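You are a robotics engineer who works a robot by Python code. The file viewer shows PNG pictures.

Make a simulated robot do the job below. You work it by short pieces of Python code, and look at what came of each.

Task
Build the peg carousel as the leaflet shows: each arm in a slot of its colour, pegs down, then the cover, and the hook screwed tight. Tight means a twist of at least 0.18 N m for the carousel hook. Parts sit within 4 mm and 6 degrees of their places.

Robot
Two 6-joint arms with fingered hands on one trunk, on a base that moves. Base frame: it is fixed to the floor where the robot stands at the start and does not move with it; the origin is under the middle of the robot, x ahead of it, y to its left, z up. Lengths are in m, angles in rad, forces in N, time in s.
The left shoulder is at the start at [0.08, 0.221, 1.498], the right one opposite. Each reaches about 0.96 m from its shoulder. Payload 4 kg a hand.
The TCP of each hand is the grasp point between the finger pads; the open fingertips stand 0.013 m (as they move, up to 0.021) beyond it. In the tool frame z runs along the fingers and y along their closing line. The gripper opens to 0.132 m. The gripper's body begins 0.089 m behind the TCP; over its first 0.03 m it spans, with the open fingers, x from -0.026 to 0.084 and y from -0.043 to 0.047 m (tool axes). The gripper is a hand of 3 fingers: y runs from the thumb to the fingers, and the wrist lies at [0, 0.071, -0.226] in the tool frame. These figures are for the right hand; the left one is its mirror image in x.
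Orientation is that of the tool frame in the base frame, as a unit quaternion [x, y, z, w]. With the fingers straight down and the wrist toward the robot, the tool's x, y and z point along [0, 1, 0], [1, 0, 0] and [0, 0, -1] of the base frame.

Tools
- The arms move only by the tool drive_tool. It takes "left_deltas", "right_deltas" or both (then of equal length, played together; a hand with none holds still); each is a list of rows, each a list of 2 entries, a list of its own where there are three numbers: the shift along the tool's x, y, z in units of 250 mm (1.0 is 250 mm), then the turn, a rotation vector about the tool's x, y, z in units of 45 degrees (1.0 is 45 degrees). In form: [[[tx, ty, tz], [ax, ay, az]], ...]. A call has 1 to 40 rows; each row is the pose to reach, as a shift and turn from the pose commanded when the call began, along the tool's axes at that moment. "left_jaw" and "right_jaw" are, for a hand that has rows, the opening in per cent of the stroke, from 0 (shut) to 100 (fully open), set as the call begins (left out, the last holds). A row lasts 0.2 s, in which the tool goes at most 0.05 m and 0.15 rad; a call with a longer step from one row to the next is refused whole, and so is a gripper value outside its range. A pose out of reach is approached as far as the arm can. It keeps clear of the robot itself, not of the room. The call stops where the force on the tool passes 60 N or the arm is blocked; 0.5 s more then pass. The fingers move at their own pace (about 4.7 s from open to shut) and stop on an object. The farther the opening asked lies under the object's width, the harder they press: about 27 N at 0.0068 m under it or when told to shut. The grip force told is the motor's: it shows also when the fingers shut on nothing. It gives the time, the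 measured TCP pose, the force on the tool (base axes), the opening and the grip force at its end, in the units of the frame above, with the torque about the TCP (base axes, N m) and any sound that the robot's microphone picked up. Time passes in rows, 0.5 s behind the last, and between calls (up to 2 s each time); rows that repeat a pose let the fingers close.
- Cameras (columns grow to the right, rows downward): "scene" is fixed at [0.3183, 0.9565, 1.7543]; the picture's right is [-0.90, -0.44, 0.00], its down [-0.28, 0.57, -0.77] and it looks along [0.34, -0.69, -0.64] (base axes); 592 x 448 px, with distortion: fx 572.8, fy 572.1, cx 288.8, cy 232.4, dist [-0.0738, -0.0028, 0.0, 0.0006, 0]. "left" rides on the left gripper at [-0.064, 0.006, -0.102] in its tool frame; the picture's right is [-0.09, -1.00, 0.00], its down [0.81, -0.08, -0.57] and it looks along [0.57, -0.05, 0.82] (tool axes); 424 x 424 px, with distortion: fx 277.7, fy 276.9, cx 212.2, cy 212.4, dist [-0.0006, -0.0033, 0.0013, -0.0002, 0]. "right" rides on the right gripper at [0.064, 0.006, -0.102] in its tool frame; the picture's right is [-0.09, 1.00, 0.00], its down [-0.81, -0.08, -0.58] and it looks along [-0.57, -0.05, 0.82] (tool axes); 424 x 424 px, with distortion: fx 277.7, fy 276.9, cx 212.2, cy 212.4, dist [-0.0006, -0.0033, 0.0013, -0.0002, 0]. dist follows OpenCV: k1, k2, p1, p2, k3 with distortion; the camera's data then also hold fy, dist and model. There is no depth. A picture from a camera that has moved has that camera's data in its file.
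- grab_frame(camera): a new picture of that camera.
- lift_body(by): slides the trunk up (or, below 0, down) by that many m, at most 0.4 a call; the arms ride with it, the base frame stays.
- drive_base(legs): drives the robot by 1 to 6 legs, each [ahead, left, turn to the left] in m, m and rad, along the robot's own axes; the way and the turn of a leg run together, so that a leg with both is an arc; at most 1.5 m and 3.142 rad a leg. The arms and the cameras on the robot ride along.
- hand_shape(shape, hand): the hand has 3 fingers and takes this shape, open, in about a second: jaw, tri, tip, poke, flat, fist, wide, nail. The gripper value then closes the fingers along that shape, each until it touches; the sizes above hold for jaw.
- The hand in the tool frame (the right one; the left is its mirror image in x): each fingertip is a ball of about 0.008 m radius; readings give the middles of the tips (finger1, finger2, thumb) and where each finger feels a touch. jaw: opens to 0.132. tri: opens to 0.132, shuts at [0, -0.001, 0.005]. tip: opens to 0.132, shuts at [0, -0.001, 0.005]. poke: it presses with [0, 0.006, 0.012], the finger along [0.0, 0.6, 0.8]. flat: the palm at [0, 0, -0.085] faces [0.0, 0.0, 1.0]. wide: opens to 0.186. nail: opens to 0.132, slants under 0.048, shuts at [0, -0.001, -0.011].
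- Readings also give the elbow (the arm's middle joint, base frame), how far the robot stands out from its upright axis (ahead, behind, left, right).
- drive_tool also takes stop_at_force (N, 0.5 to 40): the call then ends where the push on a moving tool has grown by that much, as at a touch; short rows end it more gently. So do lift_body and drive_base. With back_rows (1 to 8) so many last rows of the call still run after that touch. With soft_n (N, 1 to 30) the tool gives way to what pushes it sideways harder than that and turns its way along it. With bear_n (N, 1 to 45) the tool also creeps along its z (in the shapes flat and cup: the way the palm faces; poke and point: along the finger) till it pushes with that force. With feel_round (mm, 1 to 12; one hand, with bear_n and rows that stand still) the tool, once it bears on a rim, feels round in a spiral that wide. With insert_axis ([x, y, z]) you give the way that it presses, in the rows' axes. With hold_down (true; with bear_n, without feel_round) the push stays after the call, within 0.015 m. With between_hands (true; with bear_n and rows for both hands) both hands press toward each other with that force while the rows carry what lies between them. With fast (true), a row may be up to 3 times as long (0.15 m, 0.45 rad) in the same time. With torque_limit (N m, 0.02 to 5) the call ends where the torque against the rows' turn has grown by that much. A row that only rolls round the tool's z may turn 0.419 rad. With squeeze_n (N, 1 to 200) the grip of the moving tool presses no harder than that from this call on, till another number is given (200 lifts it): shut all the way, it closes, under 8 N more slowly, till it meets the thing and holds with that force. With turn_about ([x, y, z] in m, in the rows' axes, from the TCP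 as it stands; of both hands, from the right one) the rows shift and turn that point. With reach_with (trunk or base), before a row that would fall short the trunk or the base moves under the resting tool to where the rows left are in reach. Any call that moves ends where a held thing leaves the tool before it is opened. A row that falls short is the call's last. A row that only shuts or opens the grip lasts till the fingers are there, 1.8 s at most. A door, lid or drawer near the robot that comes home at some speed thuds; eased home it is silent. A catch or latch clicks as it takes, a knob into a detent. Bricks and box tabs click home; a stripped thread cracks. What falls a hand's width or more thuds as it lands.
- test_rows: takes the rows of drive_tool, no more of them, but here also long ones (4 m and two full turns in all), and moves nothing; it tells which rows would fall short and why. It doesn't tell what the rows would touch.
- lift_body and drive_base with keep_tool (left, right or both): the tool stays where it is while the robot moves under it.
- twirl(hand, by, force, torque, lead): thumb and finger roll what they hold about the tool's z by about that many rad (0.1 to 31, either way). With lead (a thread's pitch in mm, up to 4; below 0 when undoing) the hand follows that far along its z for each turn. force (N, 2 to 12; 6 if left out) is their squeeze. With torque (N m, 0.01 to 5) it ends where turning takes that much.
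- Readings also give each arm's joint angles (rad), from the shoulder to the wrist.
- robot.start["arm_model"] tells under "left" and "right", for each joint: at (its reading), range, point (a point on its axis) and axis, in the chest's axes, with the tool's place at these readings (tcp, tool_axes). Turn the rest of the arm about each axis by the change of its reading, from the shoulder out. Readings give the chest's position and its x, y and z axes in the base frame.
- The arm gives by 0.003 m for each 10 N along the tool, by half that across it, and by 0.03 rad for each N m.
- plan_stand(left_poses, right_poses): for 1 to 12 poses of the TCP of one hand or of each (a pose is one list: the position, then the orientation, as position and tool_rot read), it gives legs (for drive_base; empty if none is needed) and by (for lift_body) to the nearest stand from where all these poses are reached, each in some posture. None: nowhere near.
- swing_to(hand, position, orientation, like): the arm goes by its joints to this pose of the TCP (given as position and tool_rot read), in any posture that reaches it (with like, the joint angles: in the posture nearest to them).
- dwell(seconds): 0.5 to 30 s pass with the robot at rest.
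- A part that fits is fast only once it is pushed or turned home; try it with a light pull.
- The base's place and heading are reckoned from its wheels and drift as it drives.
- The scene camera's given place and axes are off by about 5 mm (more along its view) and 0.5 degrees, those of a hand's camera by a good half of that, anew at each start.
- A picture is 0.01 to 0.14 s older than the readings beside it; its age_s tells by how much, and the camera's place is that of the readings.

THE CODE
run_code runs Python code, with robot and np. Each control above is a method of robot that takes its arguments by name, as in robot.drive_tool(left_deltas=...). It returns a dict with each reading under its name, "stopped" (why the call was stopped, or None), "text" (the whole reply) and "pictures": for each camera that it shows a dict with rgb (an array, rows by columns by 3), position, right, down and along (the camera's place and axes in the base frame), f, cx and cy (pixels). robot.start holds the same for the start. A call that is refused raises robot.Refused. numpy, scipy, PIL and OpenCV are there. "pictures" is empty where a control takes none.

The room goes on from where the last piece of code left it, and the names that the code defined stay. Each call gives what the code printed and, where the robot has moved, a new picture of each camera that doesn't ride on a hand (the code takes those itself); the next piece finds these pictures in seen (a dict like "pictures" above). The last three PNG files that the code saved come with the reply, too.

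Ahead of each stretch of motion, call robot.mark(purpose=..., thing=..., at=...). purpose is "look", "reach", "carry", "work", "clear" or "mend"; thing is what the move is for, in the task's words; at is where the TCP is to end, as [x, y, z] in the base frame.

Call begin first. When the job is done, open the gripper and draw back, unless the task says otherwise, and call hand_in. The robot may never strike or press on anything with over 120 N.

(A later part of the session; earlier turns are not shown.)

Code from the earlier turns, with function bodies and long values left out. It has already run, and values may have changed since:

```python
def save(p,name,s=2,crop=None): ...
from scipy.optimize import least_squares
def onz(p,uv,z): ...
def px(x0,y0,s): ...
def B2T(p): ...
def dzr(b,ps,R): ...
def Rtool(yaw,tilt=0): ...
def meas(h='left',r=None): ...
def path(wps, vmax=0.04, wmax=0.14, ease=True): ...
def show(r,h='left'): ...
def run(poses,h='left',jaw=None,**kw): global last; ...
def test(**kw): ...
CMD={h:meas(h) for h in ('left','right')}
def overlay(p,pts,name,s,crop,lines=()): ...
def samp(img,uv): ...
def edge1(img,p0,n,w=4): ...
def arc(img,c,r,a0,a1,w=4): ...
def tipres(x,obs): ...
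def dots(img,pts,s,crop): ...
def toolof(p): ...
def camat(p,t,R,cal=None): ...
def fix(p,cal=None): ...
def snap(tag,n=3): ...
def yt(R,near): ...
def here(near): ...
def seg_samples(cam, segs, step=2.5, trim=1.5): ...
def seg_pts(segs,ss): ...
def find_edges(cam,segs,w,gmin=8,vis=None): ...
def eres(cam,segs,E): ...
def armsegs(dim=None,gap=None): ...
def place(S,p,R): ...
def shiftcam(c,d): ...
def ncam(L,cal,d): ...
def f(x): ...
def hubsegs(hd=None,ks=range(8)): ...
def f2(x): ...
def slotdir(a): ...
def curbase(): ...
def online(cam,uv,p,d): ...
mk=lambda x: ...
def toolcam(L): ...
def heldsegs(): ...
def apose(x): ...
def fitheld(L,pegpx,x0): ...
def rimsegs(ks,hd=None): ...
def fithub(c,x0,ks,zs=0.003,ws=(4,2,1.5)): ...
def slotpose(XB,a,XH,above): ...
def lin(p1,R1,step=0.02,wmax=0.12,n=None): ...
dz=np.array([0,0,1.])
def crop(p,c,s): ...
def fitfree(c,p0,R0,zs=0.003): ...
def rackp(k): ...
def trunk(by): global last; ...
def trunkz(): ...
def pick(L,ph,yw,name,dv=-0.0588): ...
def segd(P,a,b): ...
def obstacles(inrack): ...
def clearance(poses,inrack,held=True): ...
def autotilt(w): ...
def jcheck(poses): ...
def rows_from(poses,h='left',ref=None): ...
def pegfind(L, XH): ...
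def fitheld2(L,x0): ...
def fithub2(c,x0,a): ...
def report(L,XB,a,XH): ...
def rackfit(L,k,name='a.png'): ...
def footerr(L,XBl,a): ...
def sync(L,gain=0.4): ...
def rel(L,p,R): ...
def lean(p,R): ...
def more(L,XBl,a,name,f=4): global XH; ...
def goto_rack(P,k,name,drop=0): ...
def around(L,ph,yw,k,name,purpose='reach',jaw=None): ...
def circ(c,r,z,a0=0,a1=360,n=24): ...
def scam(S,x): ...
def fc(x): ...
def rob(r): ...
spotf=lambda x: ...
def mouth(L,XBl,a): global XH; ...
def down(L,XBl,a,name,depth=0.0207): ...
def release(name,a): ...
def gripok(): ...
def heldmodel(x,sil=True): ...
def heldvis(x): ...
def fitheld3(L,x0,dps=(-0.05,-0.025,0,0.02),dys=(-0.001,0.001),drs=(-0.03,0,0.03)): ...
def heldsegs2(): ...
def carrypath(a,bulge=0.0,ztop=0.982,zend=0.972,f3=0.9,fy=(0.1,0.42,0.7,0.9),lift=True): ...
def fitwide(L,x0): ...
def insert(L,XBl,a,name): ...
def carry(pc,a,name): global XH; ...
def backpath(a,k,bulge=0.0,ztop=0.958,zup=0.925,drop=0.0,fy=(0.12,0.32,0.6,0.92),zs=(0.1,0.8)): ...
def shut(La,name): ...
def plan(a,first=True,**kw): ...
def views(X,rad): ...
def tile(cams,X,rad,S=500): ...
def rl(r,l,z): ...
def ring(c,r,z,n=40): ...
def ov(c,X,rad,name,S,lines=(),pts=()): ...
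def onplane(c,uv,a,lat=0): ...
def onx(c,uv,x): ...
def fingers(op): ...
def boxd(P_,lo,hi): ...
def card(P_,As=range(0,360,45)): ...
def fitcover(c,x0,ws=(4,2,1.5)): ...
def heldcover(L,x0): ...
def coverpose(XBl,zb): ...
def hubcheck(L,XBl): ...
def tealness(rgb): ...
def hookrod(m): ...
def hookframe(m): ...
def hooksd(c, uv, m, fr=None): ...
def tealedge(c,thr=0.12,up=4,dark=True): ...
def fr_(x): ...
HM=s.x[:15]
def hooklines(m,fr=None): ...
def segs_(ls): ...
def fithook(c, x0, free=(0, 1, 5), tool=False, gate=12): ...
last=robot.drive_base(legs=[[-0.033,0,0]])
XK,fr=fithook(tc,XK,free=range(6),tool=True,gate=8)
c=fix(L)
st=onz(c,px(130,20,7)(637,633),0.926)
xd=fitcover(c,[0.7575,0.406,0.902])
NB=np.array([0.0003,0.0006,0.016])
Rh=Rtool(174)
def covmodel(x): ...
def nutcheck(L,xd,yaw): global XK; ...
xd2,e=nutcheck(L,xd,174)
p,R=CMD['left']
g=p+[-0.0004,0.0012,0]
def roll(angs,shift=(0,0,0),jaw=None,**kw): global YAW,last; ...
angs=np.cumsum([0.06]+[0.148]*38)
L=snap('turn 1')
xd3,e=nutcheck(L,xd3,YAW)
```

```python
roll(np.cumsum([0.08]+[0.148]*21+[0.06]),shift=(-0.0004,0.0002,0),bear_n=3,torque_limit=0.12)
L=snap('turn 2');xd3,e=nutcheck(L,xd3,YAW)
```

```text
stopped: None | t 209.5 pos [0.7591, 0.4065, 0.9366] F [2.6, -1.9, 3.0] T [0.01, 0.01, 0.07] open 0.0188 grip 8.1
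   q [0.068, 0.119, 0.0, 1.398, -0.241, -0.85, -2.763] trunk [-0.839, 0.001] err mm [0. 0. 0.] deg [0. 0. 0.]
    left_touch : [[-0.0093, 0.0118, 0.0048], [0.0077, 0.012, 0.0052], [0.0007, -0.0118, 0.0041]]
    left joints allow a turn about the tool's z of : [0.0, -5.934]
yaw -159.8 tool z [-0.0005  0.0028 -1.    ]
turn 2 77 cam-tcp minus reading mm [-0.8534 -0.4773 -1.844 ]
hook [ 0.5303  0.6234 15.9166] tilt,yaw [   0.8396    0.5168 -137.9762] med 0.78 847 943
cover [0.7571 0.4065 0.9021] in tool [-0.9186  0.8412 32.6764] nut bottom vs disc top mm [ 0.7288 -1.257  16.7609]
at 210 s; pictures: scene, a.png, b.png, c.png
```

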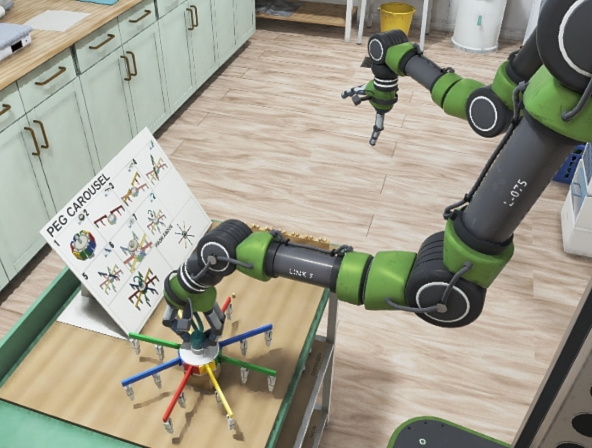

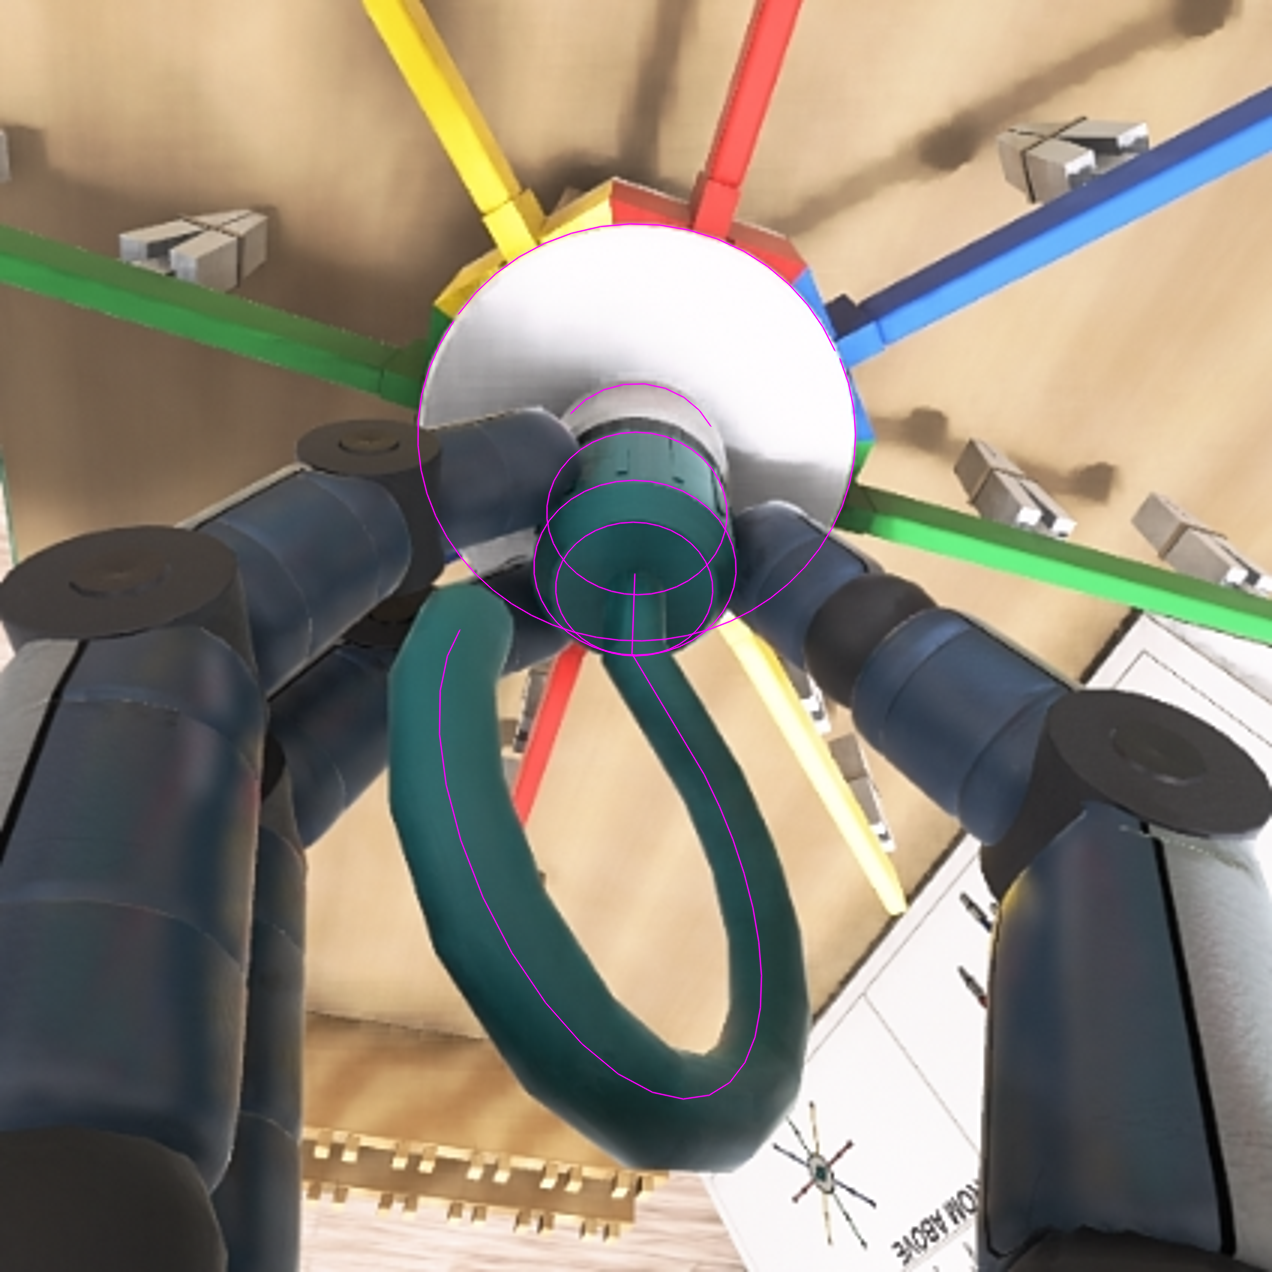

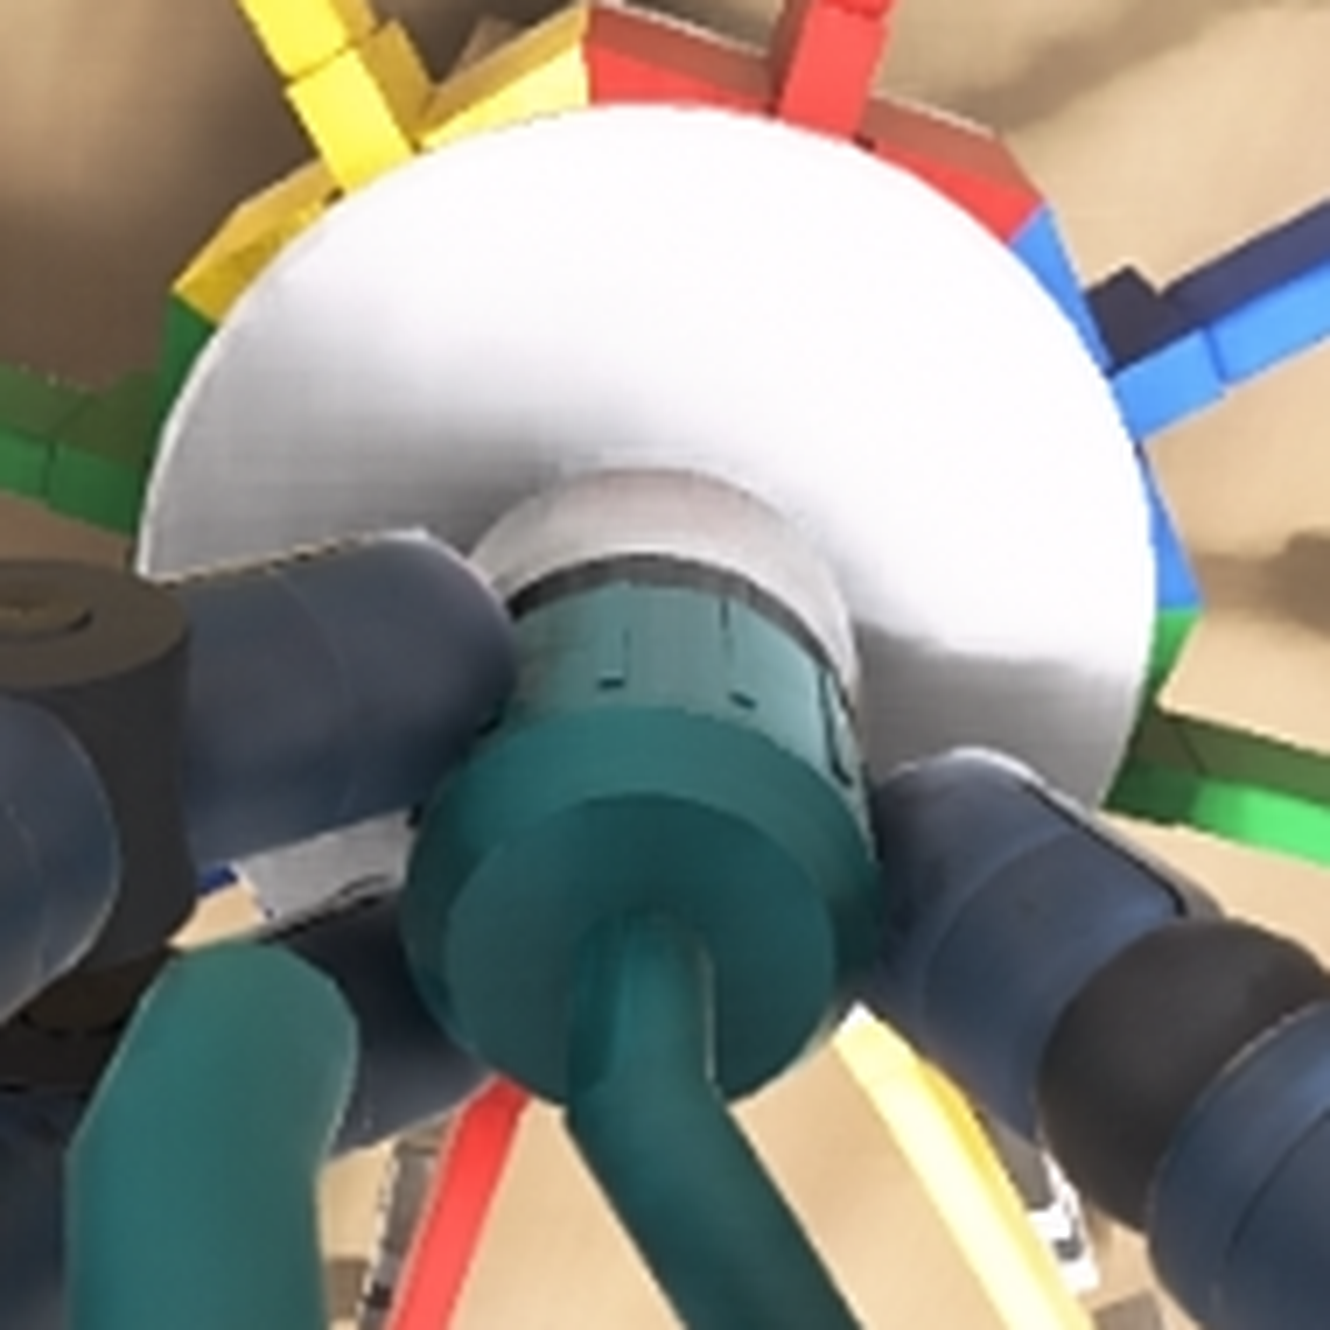

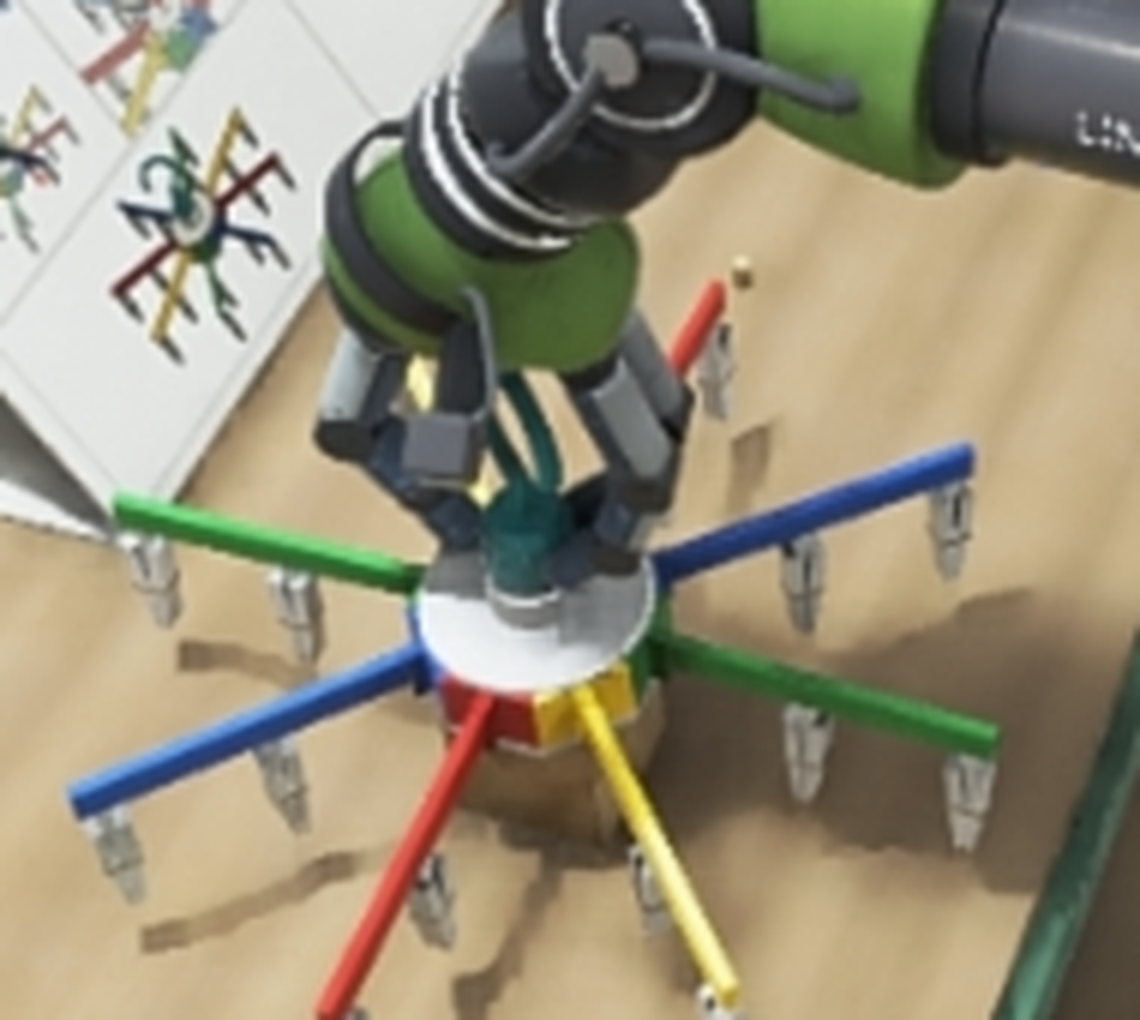

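```python
def regrip(back,sq=8):
    global L,xd3
    n=int(np.ceil(back/0.36))+2;v=np.array([min(1,(i+1)/2.2,(n-i)/3.0) for i in range(n)]);a=-np.cumsum(v)/v.sum()*back
    assert np.abs(np.diff(a)).max()<0.415
    robot.mark(purpose='work',thing='hook',at=meas()[0].tolist())
    roll(np.r_[0,a],jaw=31)
    L=snap('swung back');xd3,e=nutcheck(L,xd3,YAW) if False else (xd3,None)
regrip(5.83)
XK[5]-=5.83
xd3,e=nutcheck(L,xd3,YAW)
```

```text
stopped: None | t 215.8 pos [0.7594, 0.4068, 0.9355] F [0.2, -0.2, 0.3] T [-0.03, 0.02, -0.03] open 0.0395 grip 0.2
   q [0.141, 0.115, 0.0, 1.4, 0.211, -0.84, 2.806] trunk [-0.839, 0.001] err mm [0. 0. 0.] deg [0. 0. 0.]
    left joints allow a turn about the tool's z of : [5.934, 0.0]
yaw 174.2 tool z [ 0.0015  0.0013 -1.    ]
swung back 78 cam-tcp minus reading mm [-0.3841  0.4228 -0.5256]
hook [ 0.7266  0.3094 14.4559] tilt,yaw [   0.3534    0.1782 -471.4789] med 0.78 931 965
cover [0.7582 0.4076 0.9024] in tool [-0.2703  0.8691 32.6014] nut bottom vs disc top mm [ 0.464  -1.0848 18.1432]
at 216 s; pictures: scene, a.png, b.png, c.png
```

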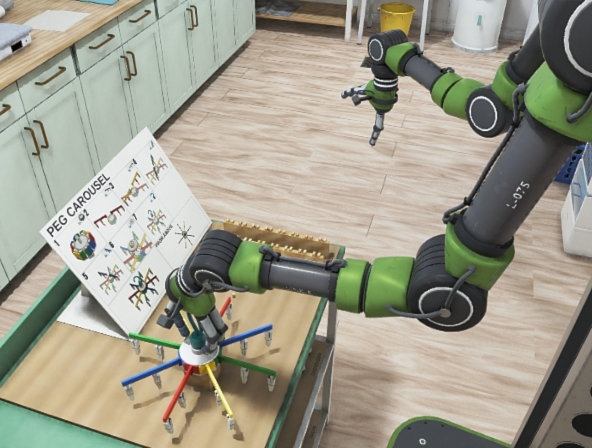

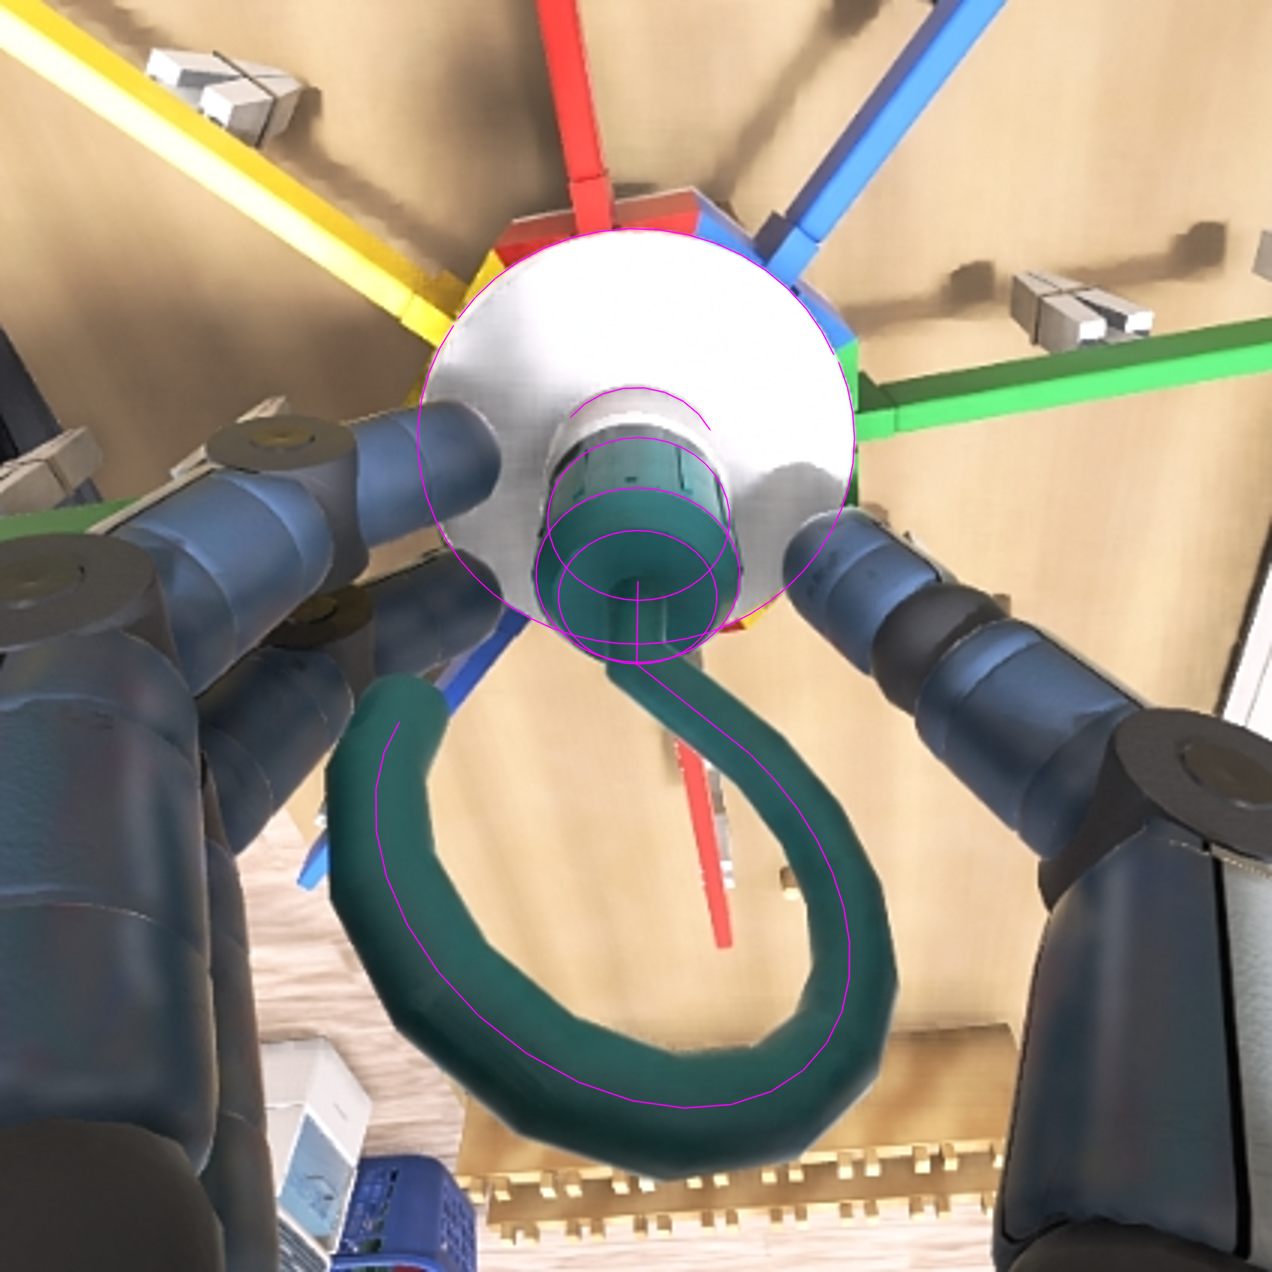

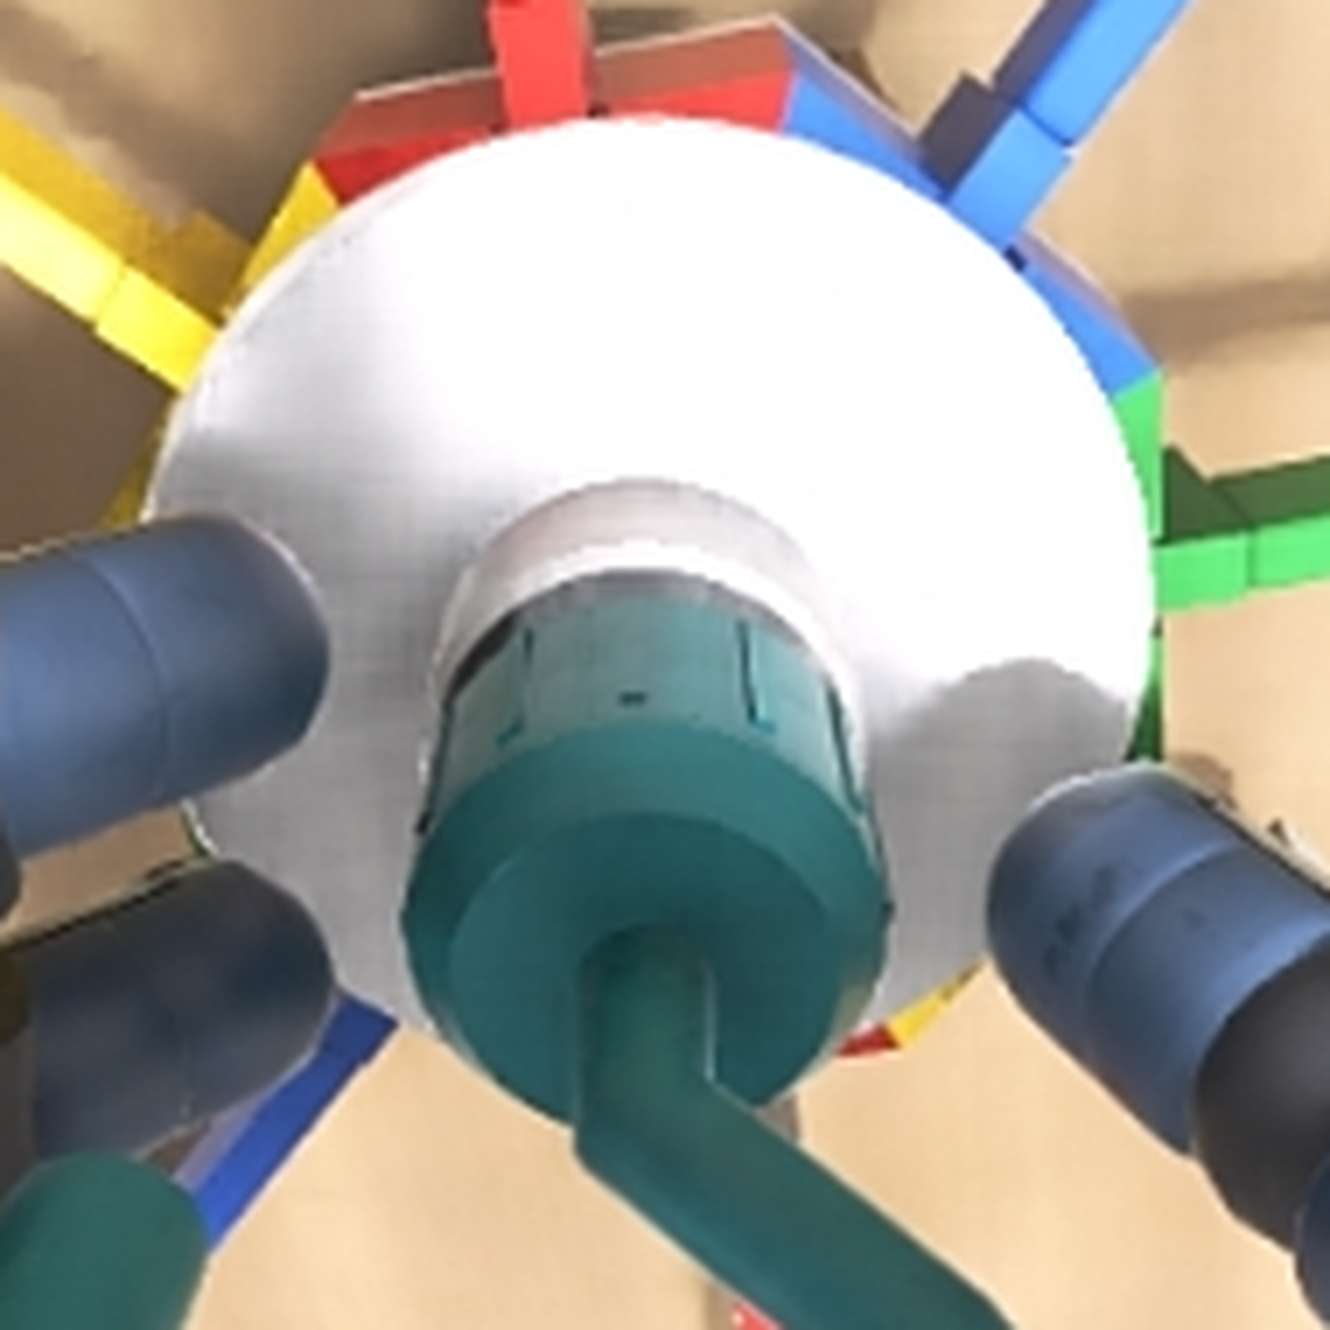

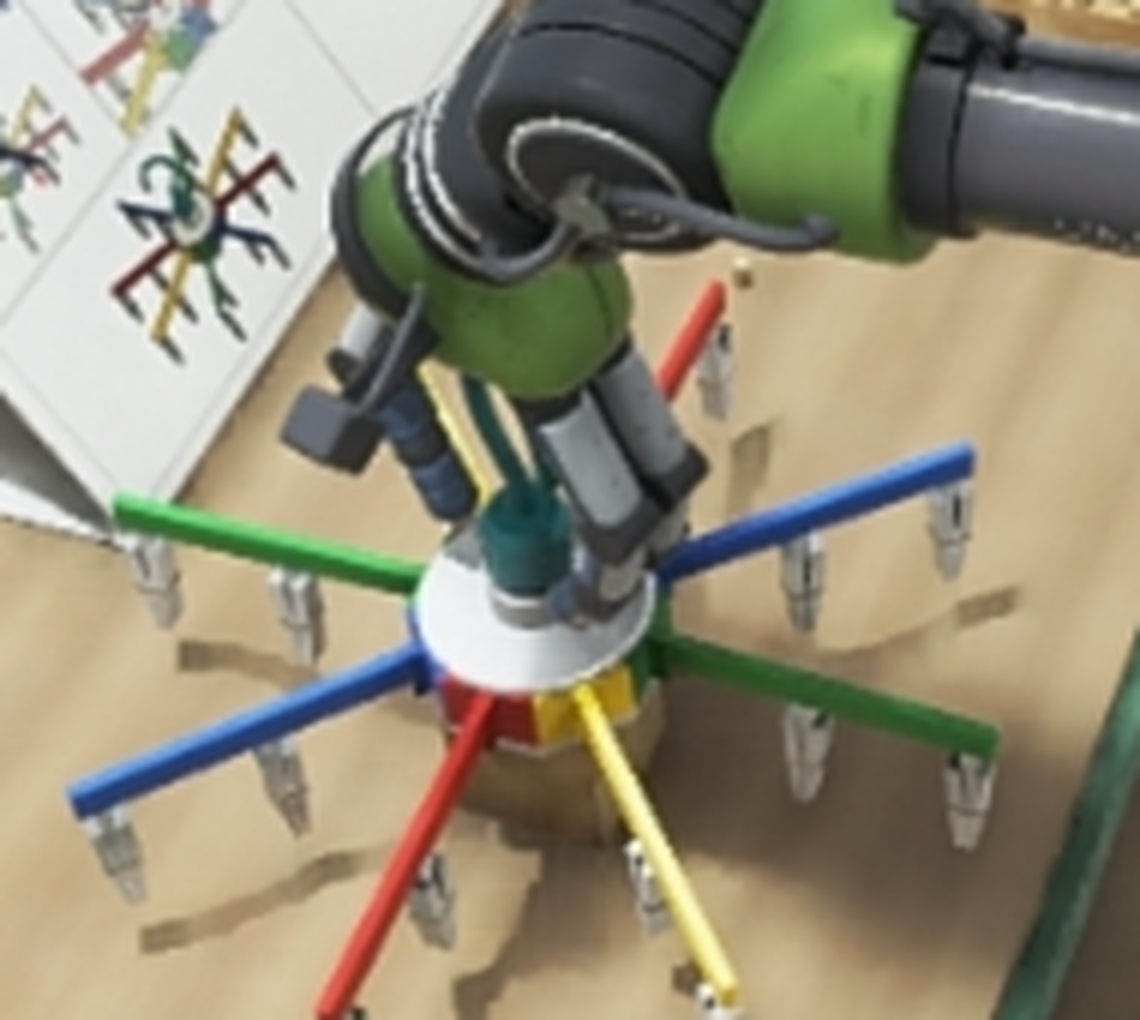

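```python
XK[5]+=2*np.pi
roll([0,0],shift=CMD['left'][1][:,0]*0.0004,jaw=0,squeeze_n=8)
if last.get('left_touch') and all(t is not None for t in last['left_touch']):
    angs=np.cumsum([0.08]+[0.175]*32+[0.1,0.05])
    roll(angs,bear_n=3,torque_limit=0.12)
L=snap('turn 3');xd3,e=nutcheck(L,xd3,YAW)
```

```text
stopped: None | t 217.3 pos [0.7595, 0.4067, 0.9352] F [0.3, 0.3, 0.4] T [-0.01, 0.02, 0.02] open 0.0175 grip 5.5
   q [0.141, 0.115, 0.0, 1.4, 0.211, -0.84, 2.808] trunk [-0.839, 0.001] err mm [0. 0. 0.] deg [0. 0. 0.]
    left_touch : [[-0.0069, 0.0129, 0.0066], [0.0078, 0.012, 0.0057], [-0.0003, -0.0117, 0.0044]]
    left joints allow a turn about the tool's z of : [5.934, 0.0]
yaw 174.2 tool z [ 0.0001  0.0028 -1.    ]
stopped: None | t 224.8 pos [0.7593, 0.4062, 0.9321] F [3.0, -0.8, 3.9] T [0.02, -0.05, 0.01] open 0.0181 grip 8.4
   q [0.066, 0.119, 0.0, 1.389, -0.243, -0.841, -2.765] trunk [-0.839, 0.001] err mm [0. 0. 0.] deg [0. 0. 0.]
    left_touch : [[-0.0087, 0.0101, 0.0052], [0.0083, 0.0108, 0.0054], [-0.0001, -0.0122, 0.0039]]
    left joints allow a turn about the tool's z of : [0.175, -5.934]
yaw -160.0 tool z [-0.0021  0.0039 -1.    ]
turn 3 79 cam-tcp minus reading mm [-0.64    0.3022 -0.1098]
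hook [ 0.957   0.4058 13.0528] tilt,yaw [   0.4852    0.3824 -109.2493] med 1.16 929 976
cover [0.7582 0.4064 0.9021] in tool [ 0.0258  0.4805 29.8702] nut bottom vs disc top mm [ 0.4105 -0.9001 16.8143]
at 225 s; pictures: scene, a.png, b.png, c.png
```

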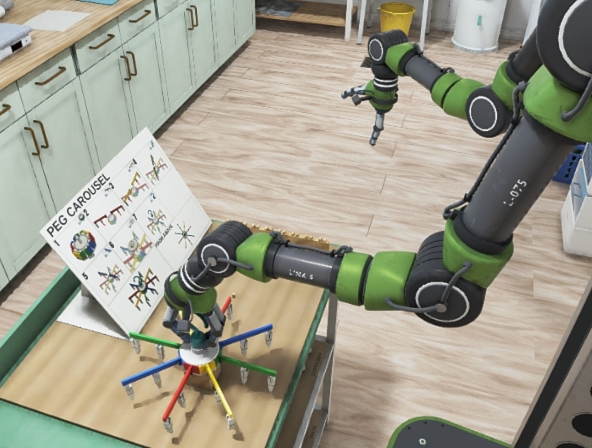

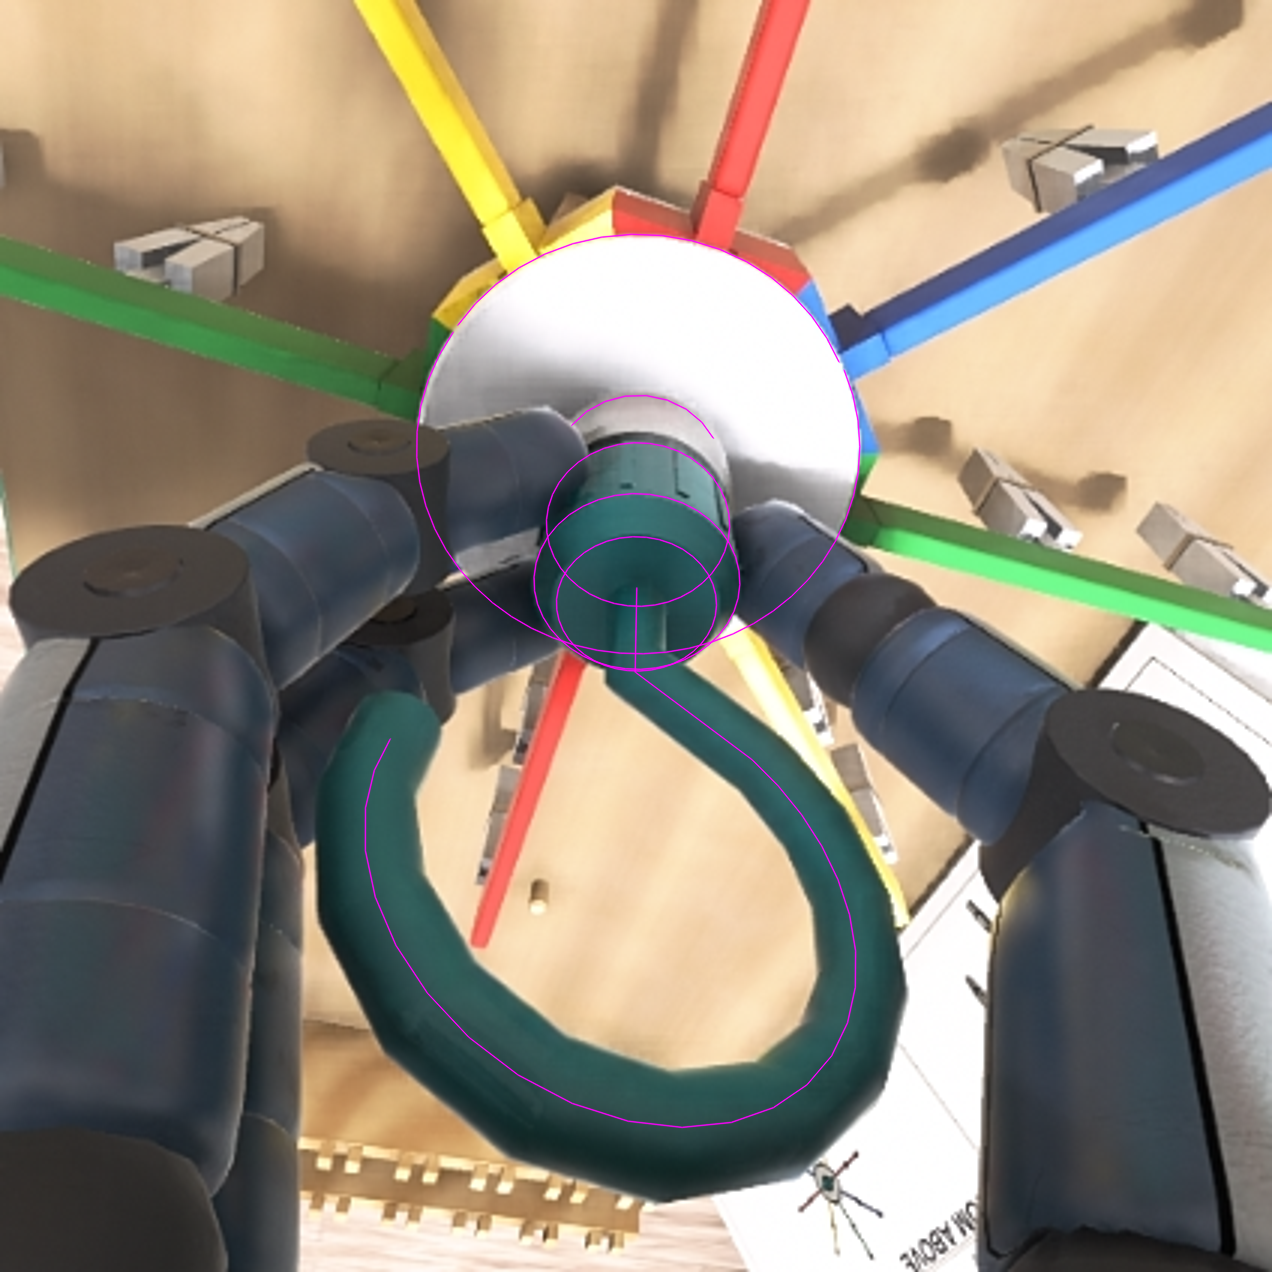

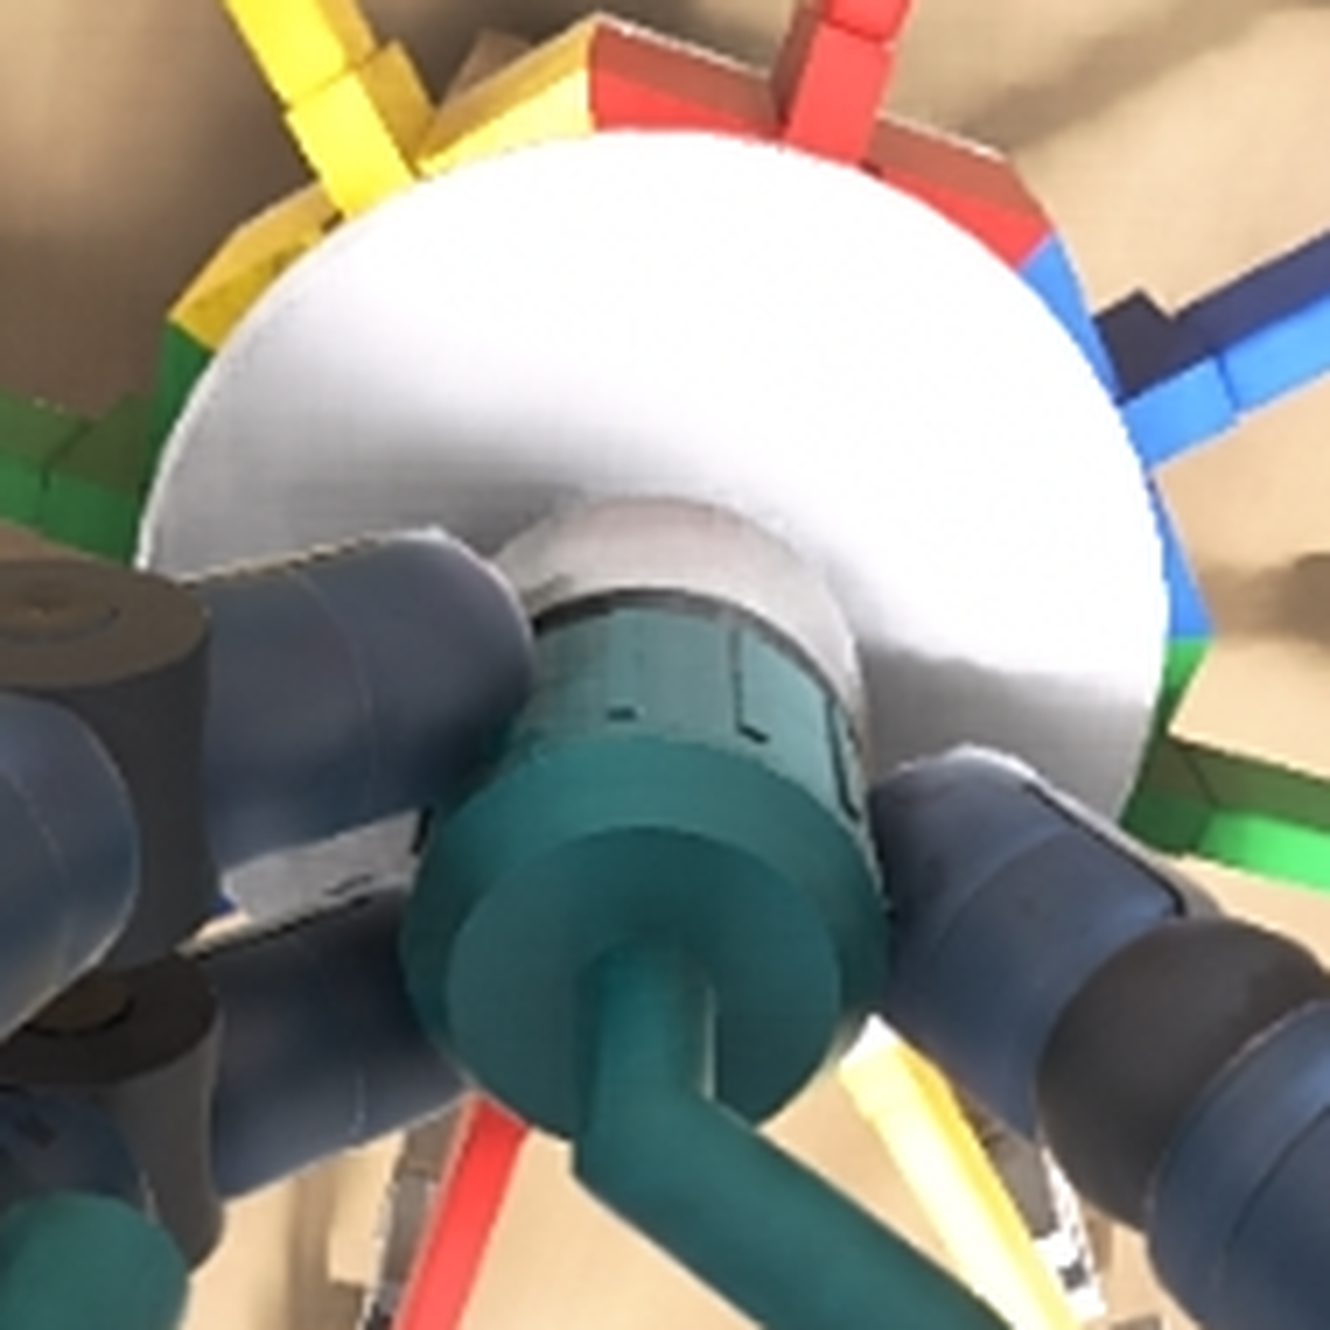

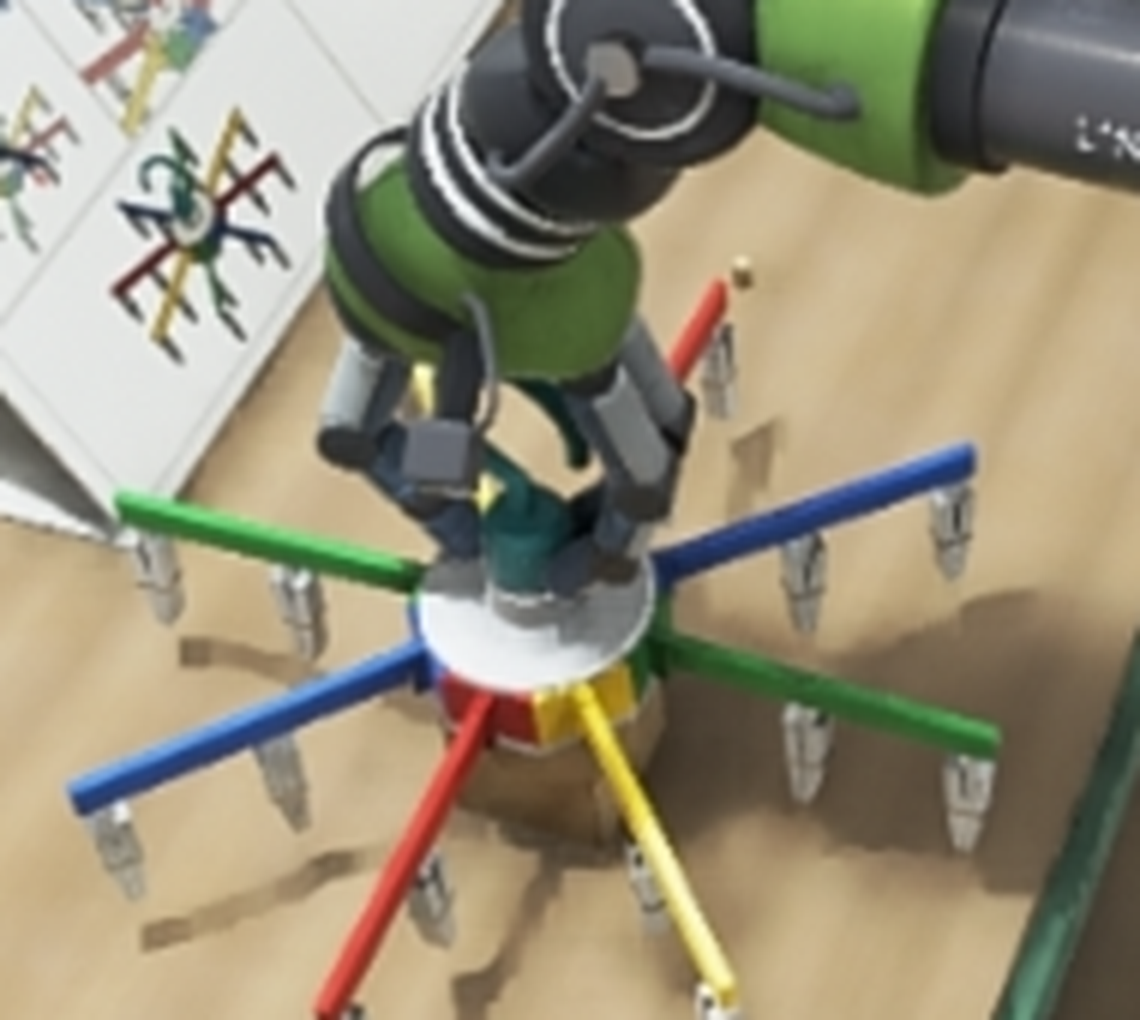

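```python
def swingback(back,up=0.0015):
    n=int(np.ceil(back/0.36))+2;v=np.array([min(1,(i+1)/2.2,(n-i)/3.0) for i in range(n)]);a=-np.cumsum(v)/v.sum()*back
    robot.mark(purpose='work',thing='hook',at=(meas()[0]+dz*up).tolist())
    roll(np.r_[0,a],shift=-CMD['left'][1][:,2]*up,jaw=31);XK[5]+=2*np.pi-back
swingback(5.83)
L=snap('swung back');xd3,e=nutcheck(L,xd3,YAW)
sh=np.clip(XK[:2]-[0.0003,0.0003],-0.001,0.001);print('shift',sh)
roll([0,0],shift=CMD['left'][1][:,:2]@sh,jaw=0,squeeze_n=8)
if last.get('left_touch') and all(t is not None for t in last['left_touch']):
    angs=np.cumsum([0.08]+[0.148]*38+[0.08])
    roll(angs,bear_n=2,torque_limit=0.12)
L=snap('turn 4');xd3,e=nutcheck(L,xd3,YAW)
```

```text
stopped: None | t 229.3 pos [0.7574, 0.4059, 0.9326] F [0.5, -0.2, 0.5] T [-0.01, 0.02, -0.01] open 0.0406 grip 0.2
   q [0.14, 0.113, 0.0, 1.395, 0.208, -0.833, 2.815] trunk [-0.839, 0.001] err mm [0. 0. 0.] deg [0. 0. 0.]
    left joints allow a turn about the tool's z of : [5.934, 0.0]
yaw 174.6 tool z [ 0.0015  0.0013 -1.    ]
swung back 80 cam-tcp minus reading mm [ 0.0161 -0.5308 -0.531 ]
hook [ 0.2393 -0.2028 13.0638] tilt,yaw [ -0.0383   0.2883 -83.6146] med 0.94 993 1012
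cover [0.7574 0.4058 0.9015] in tool [-0.4125  0.0764 30.61  ] nut bottom vs disc top mm [ 0.2269 -0.6843 17.5457]
shift [-0.0001 -0.0005]
stopped: None | t 231.2 pos [0.7594, 0.4054, 0.9337] F [1.0, 0.6, -0.4] T [0.03, 0.01, -0.03] open 0.0222 grip 8.5
   q [0.141, 0.117, 0.0, 1.393, 0.208, -0.834, 2.812] trunk [-0.839, 0.001] err mm [0. 0. 0.] deg [0. 0. 0.]
    left_touch : [[-0.0077, 0.0141, 0.0042], [0.0093, 0.0111, 0.0051], [-0.0014, -0.0134, 0.0044]]
    left joints allow a turn about the tool's z of : [5.934, 0.0]
yaw 174.3 tool z [ 0.0001  0.0028 -1.    ]
stopped: None | t 239.7 pos [0.7594, 0.4066, 0.9315] F [1.0, 1.0, 2.0] T [-0.01, 0.0, 0.05] open 0.0205 grip 8.3
   q [0.058, 0.122, 0.0, 1.379, -0.293, -0.848, -2.683] trunk [-0.839, 0.001] err mm [0. 0. 0.] deg [0. 0. 0.]
    left_touch : [[-0.0069, 0.0115, 0.0047], [0.0085, 0.0111, 0.0042], [-0.0011, -0.012, 0.0039]]
    left joints allow a turn about the tool's z of : [0.175, -5.76]
yaw -157.2 tool z [ 0.0039  0.0022 -1.    ]
turn 4 81 cam-tcp minus reading mm [-0.6335 -0.3461 -1.2714]
hook [ 0.6149  0.5806 12.6232] tilt,yaw [ -0.766    0.319  -78.1751] med 0.99 965 987
cover [0.7585 0.4063 0.9015] in tool [-0.0591  0.2246 28.7368] nut bottom vs disc top mm [-0.0645 -0.8072 16.1113]
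at 240 s; pictures: scene, a.png, b.png, c.png
```

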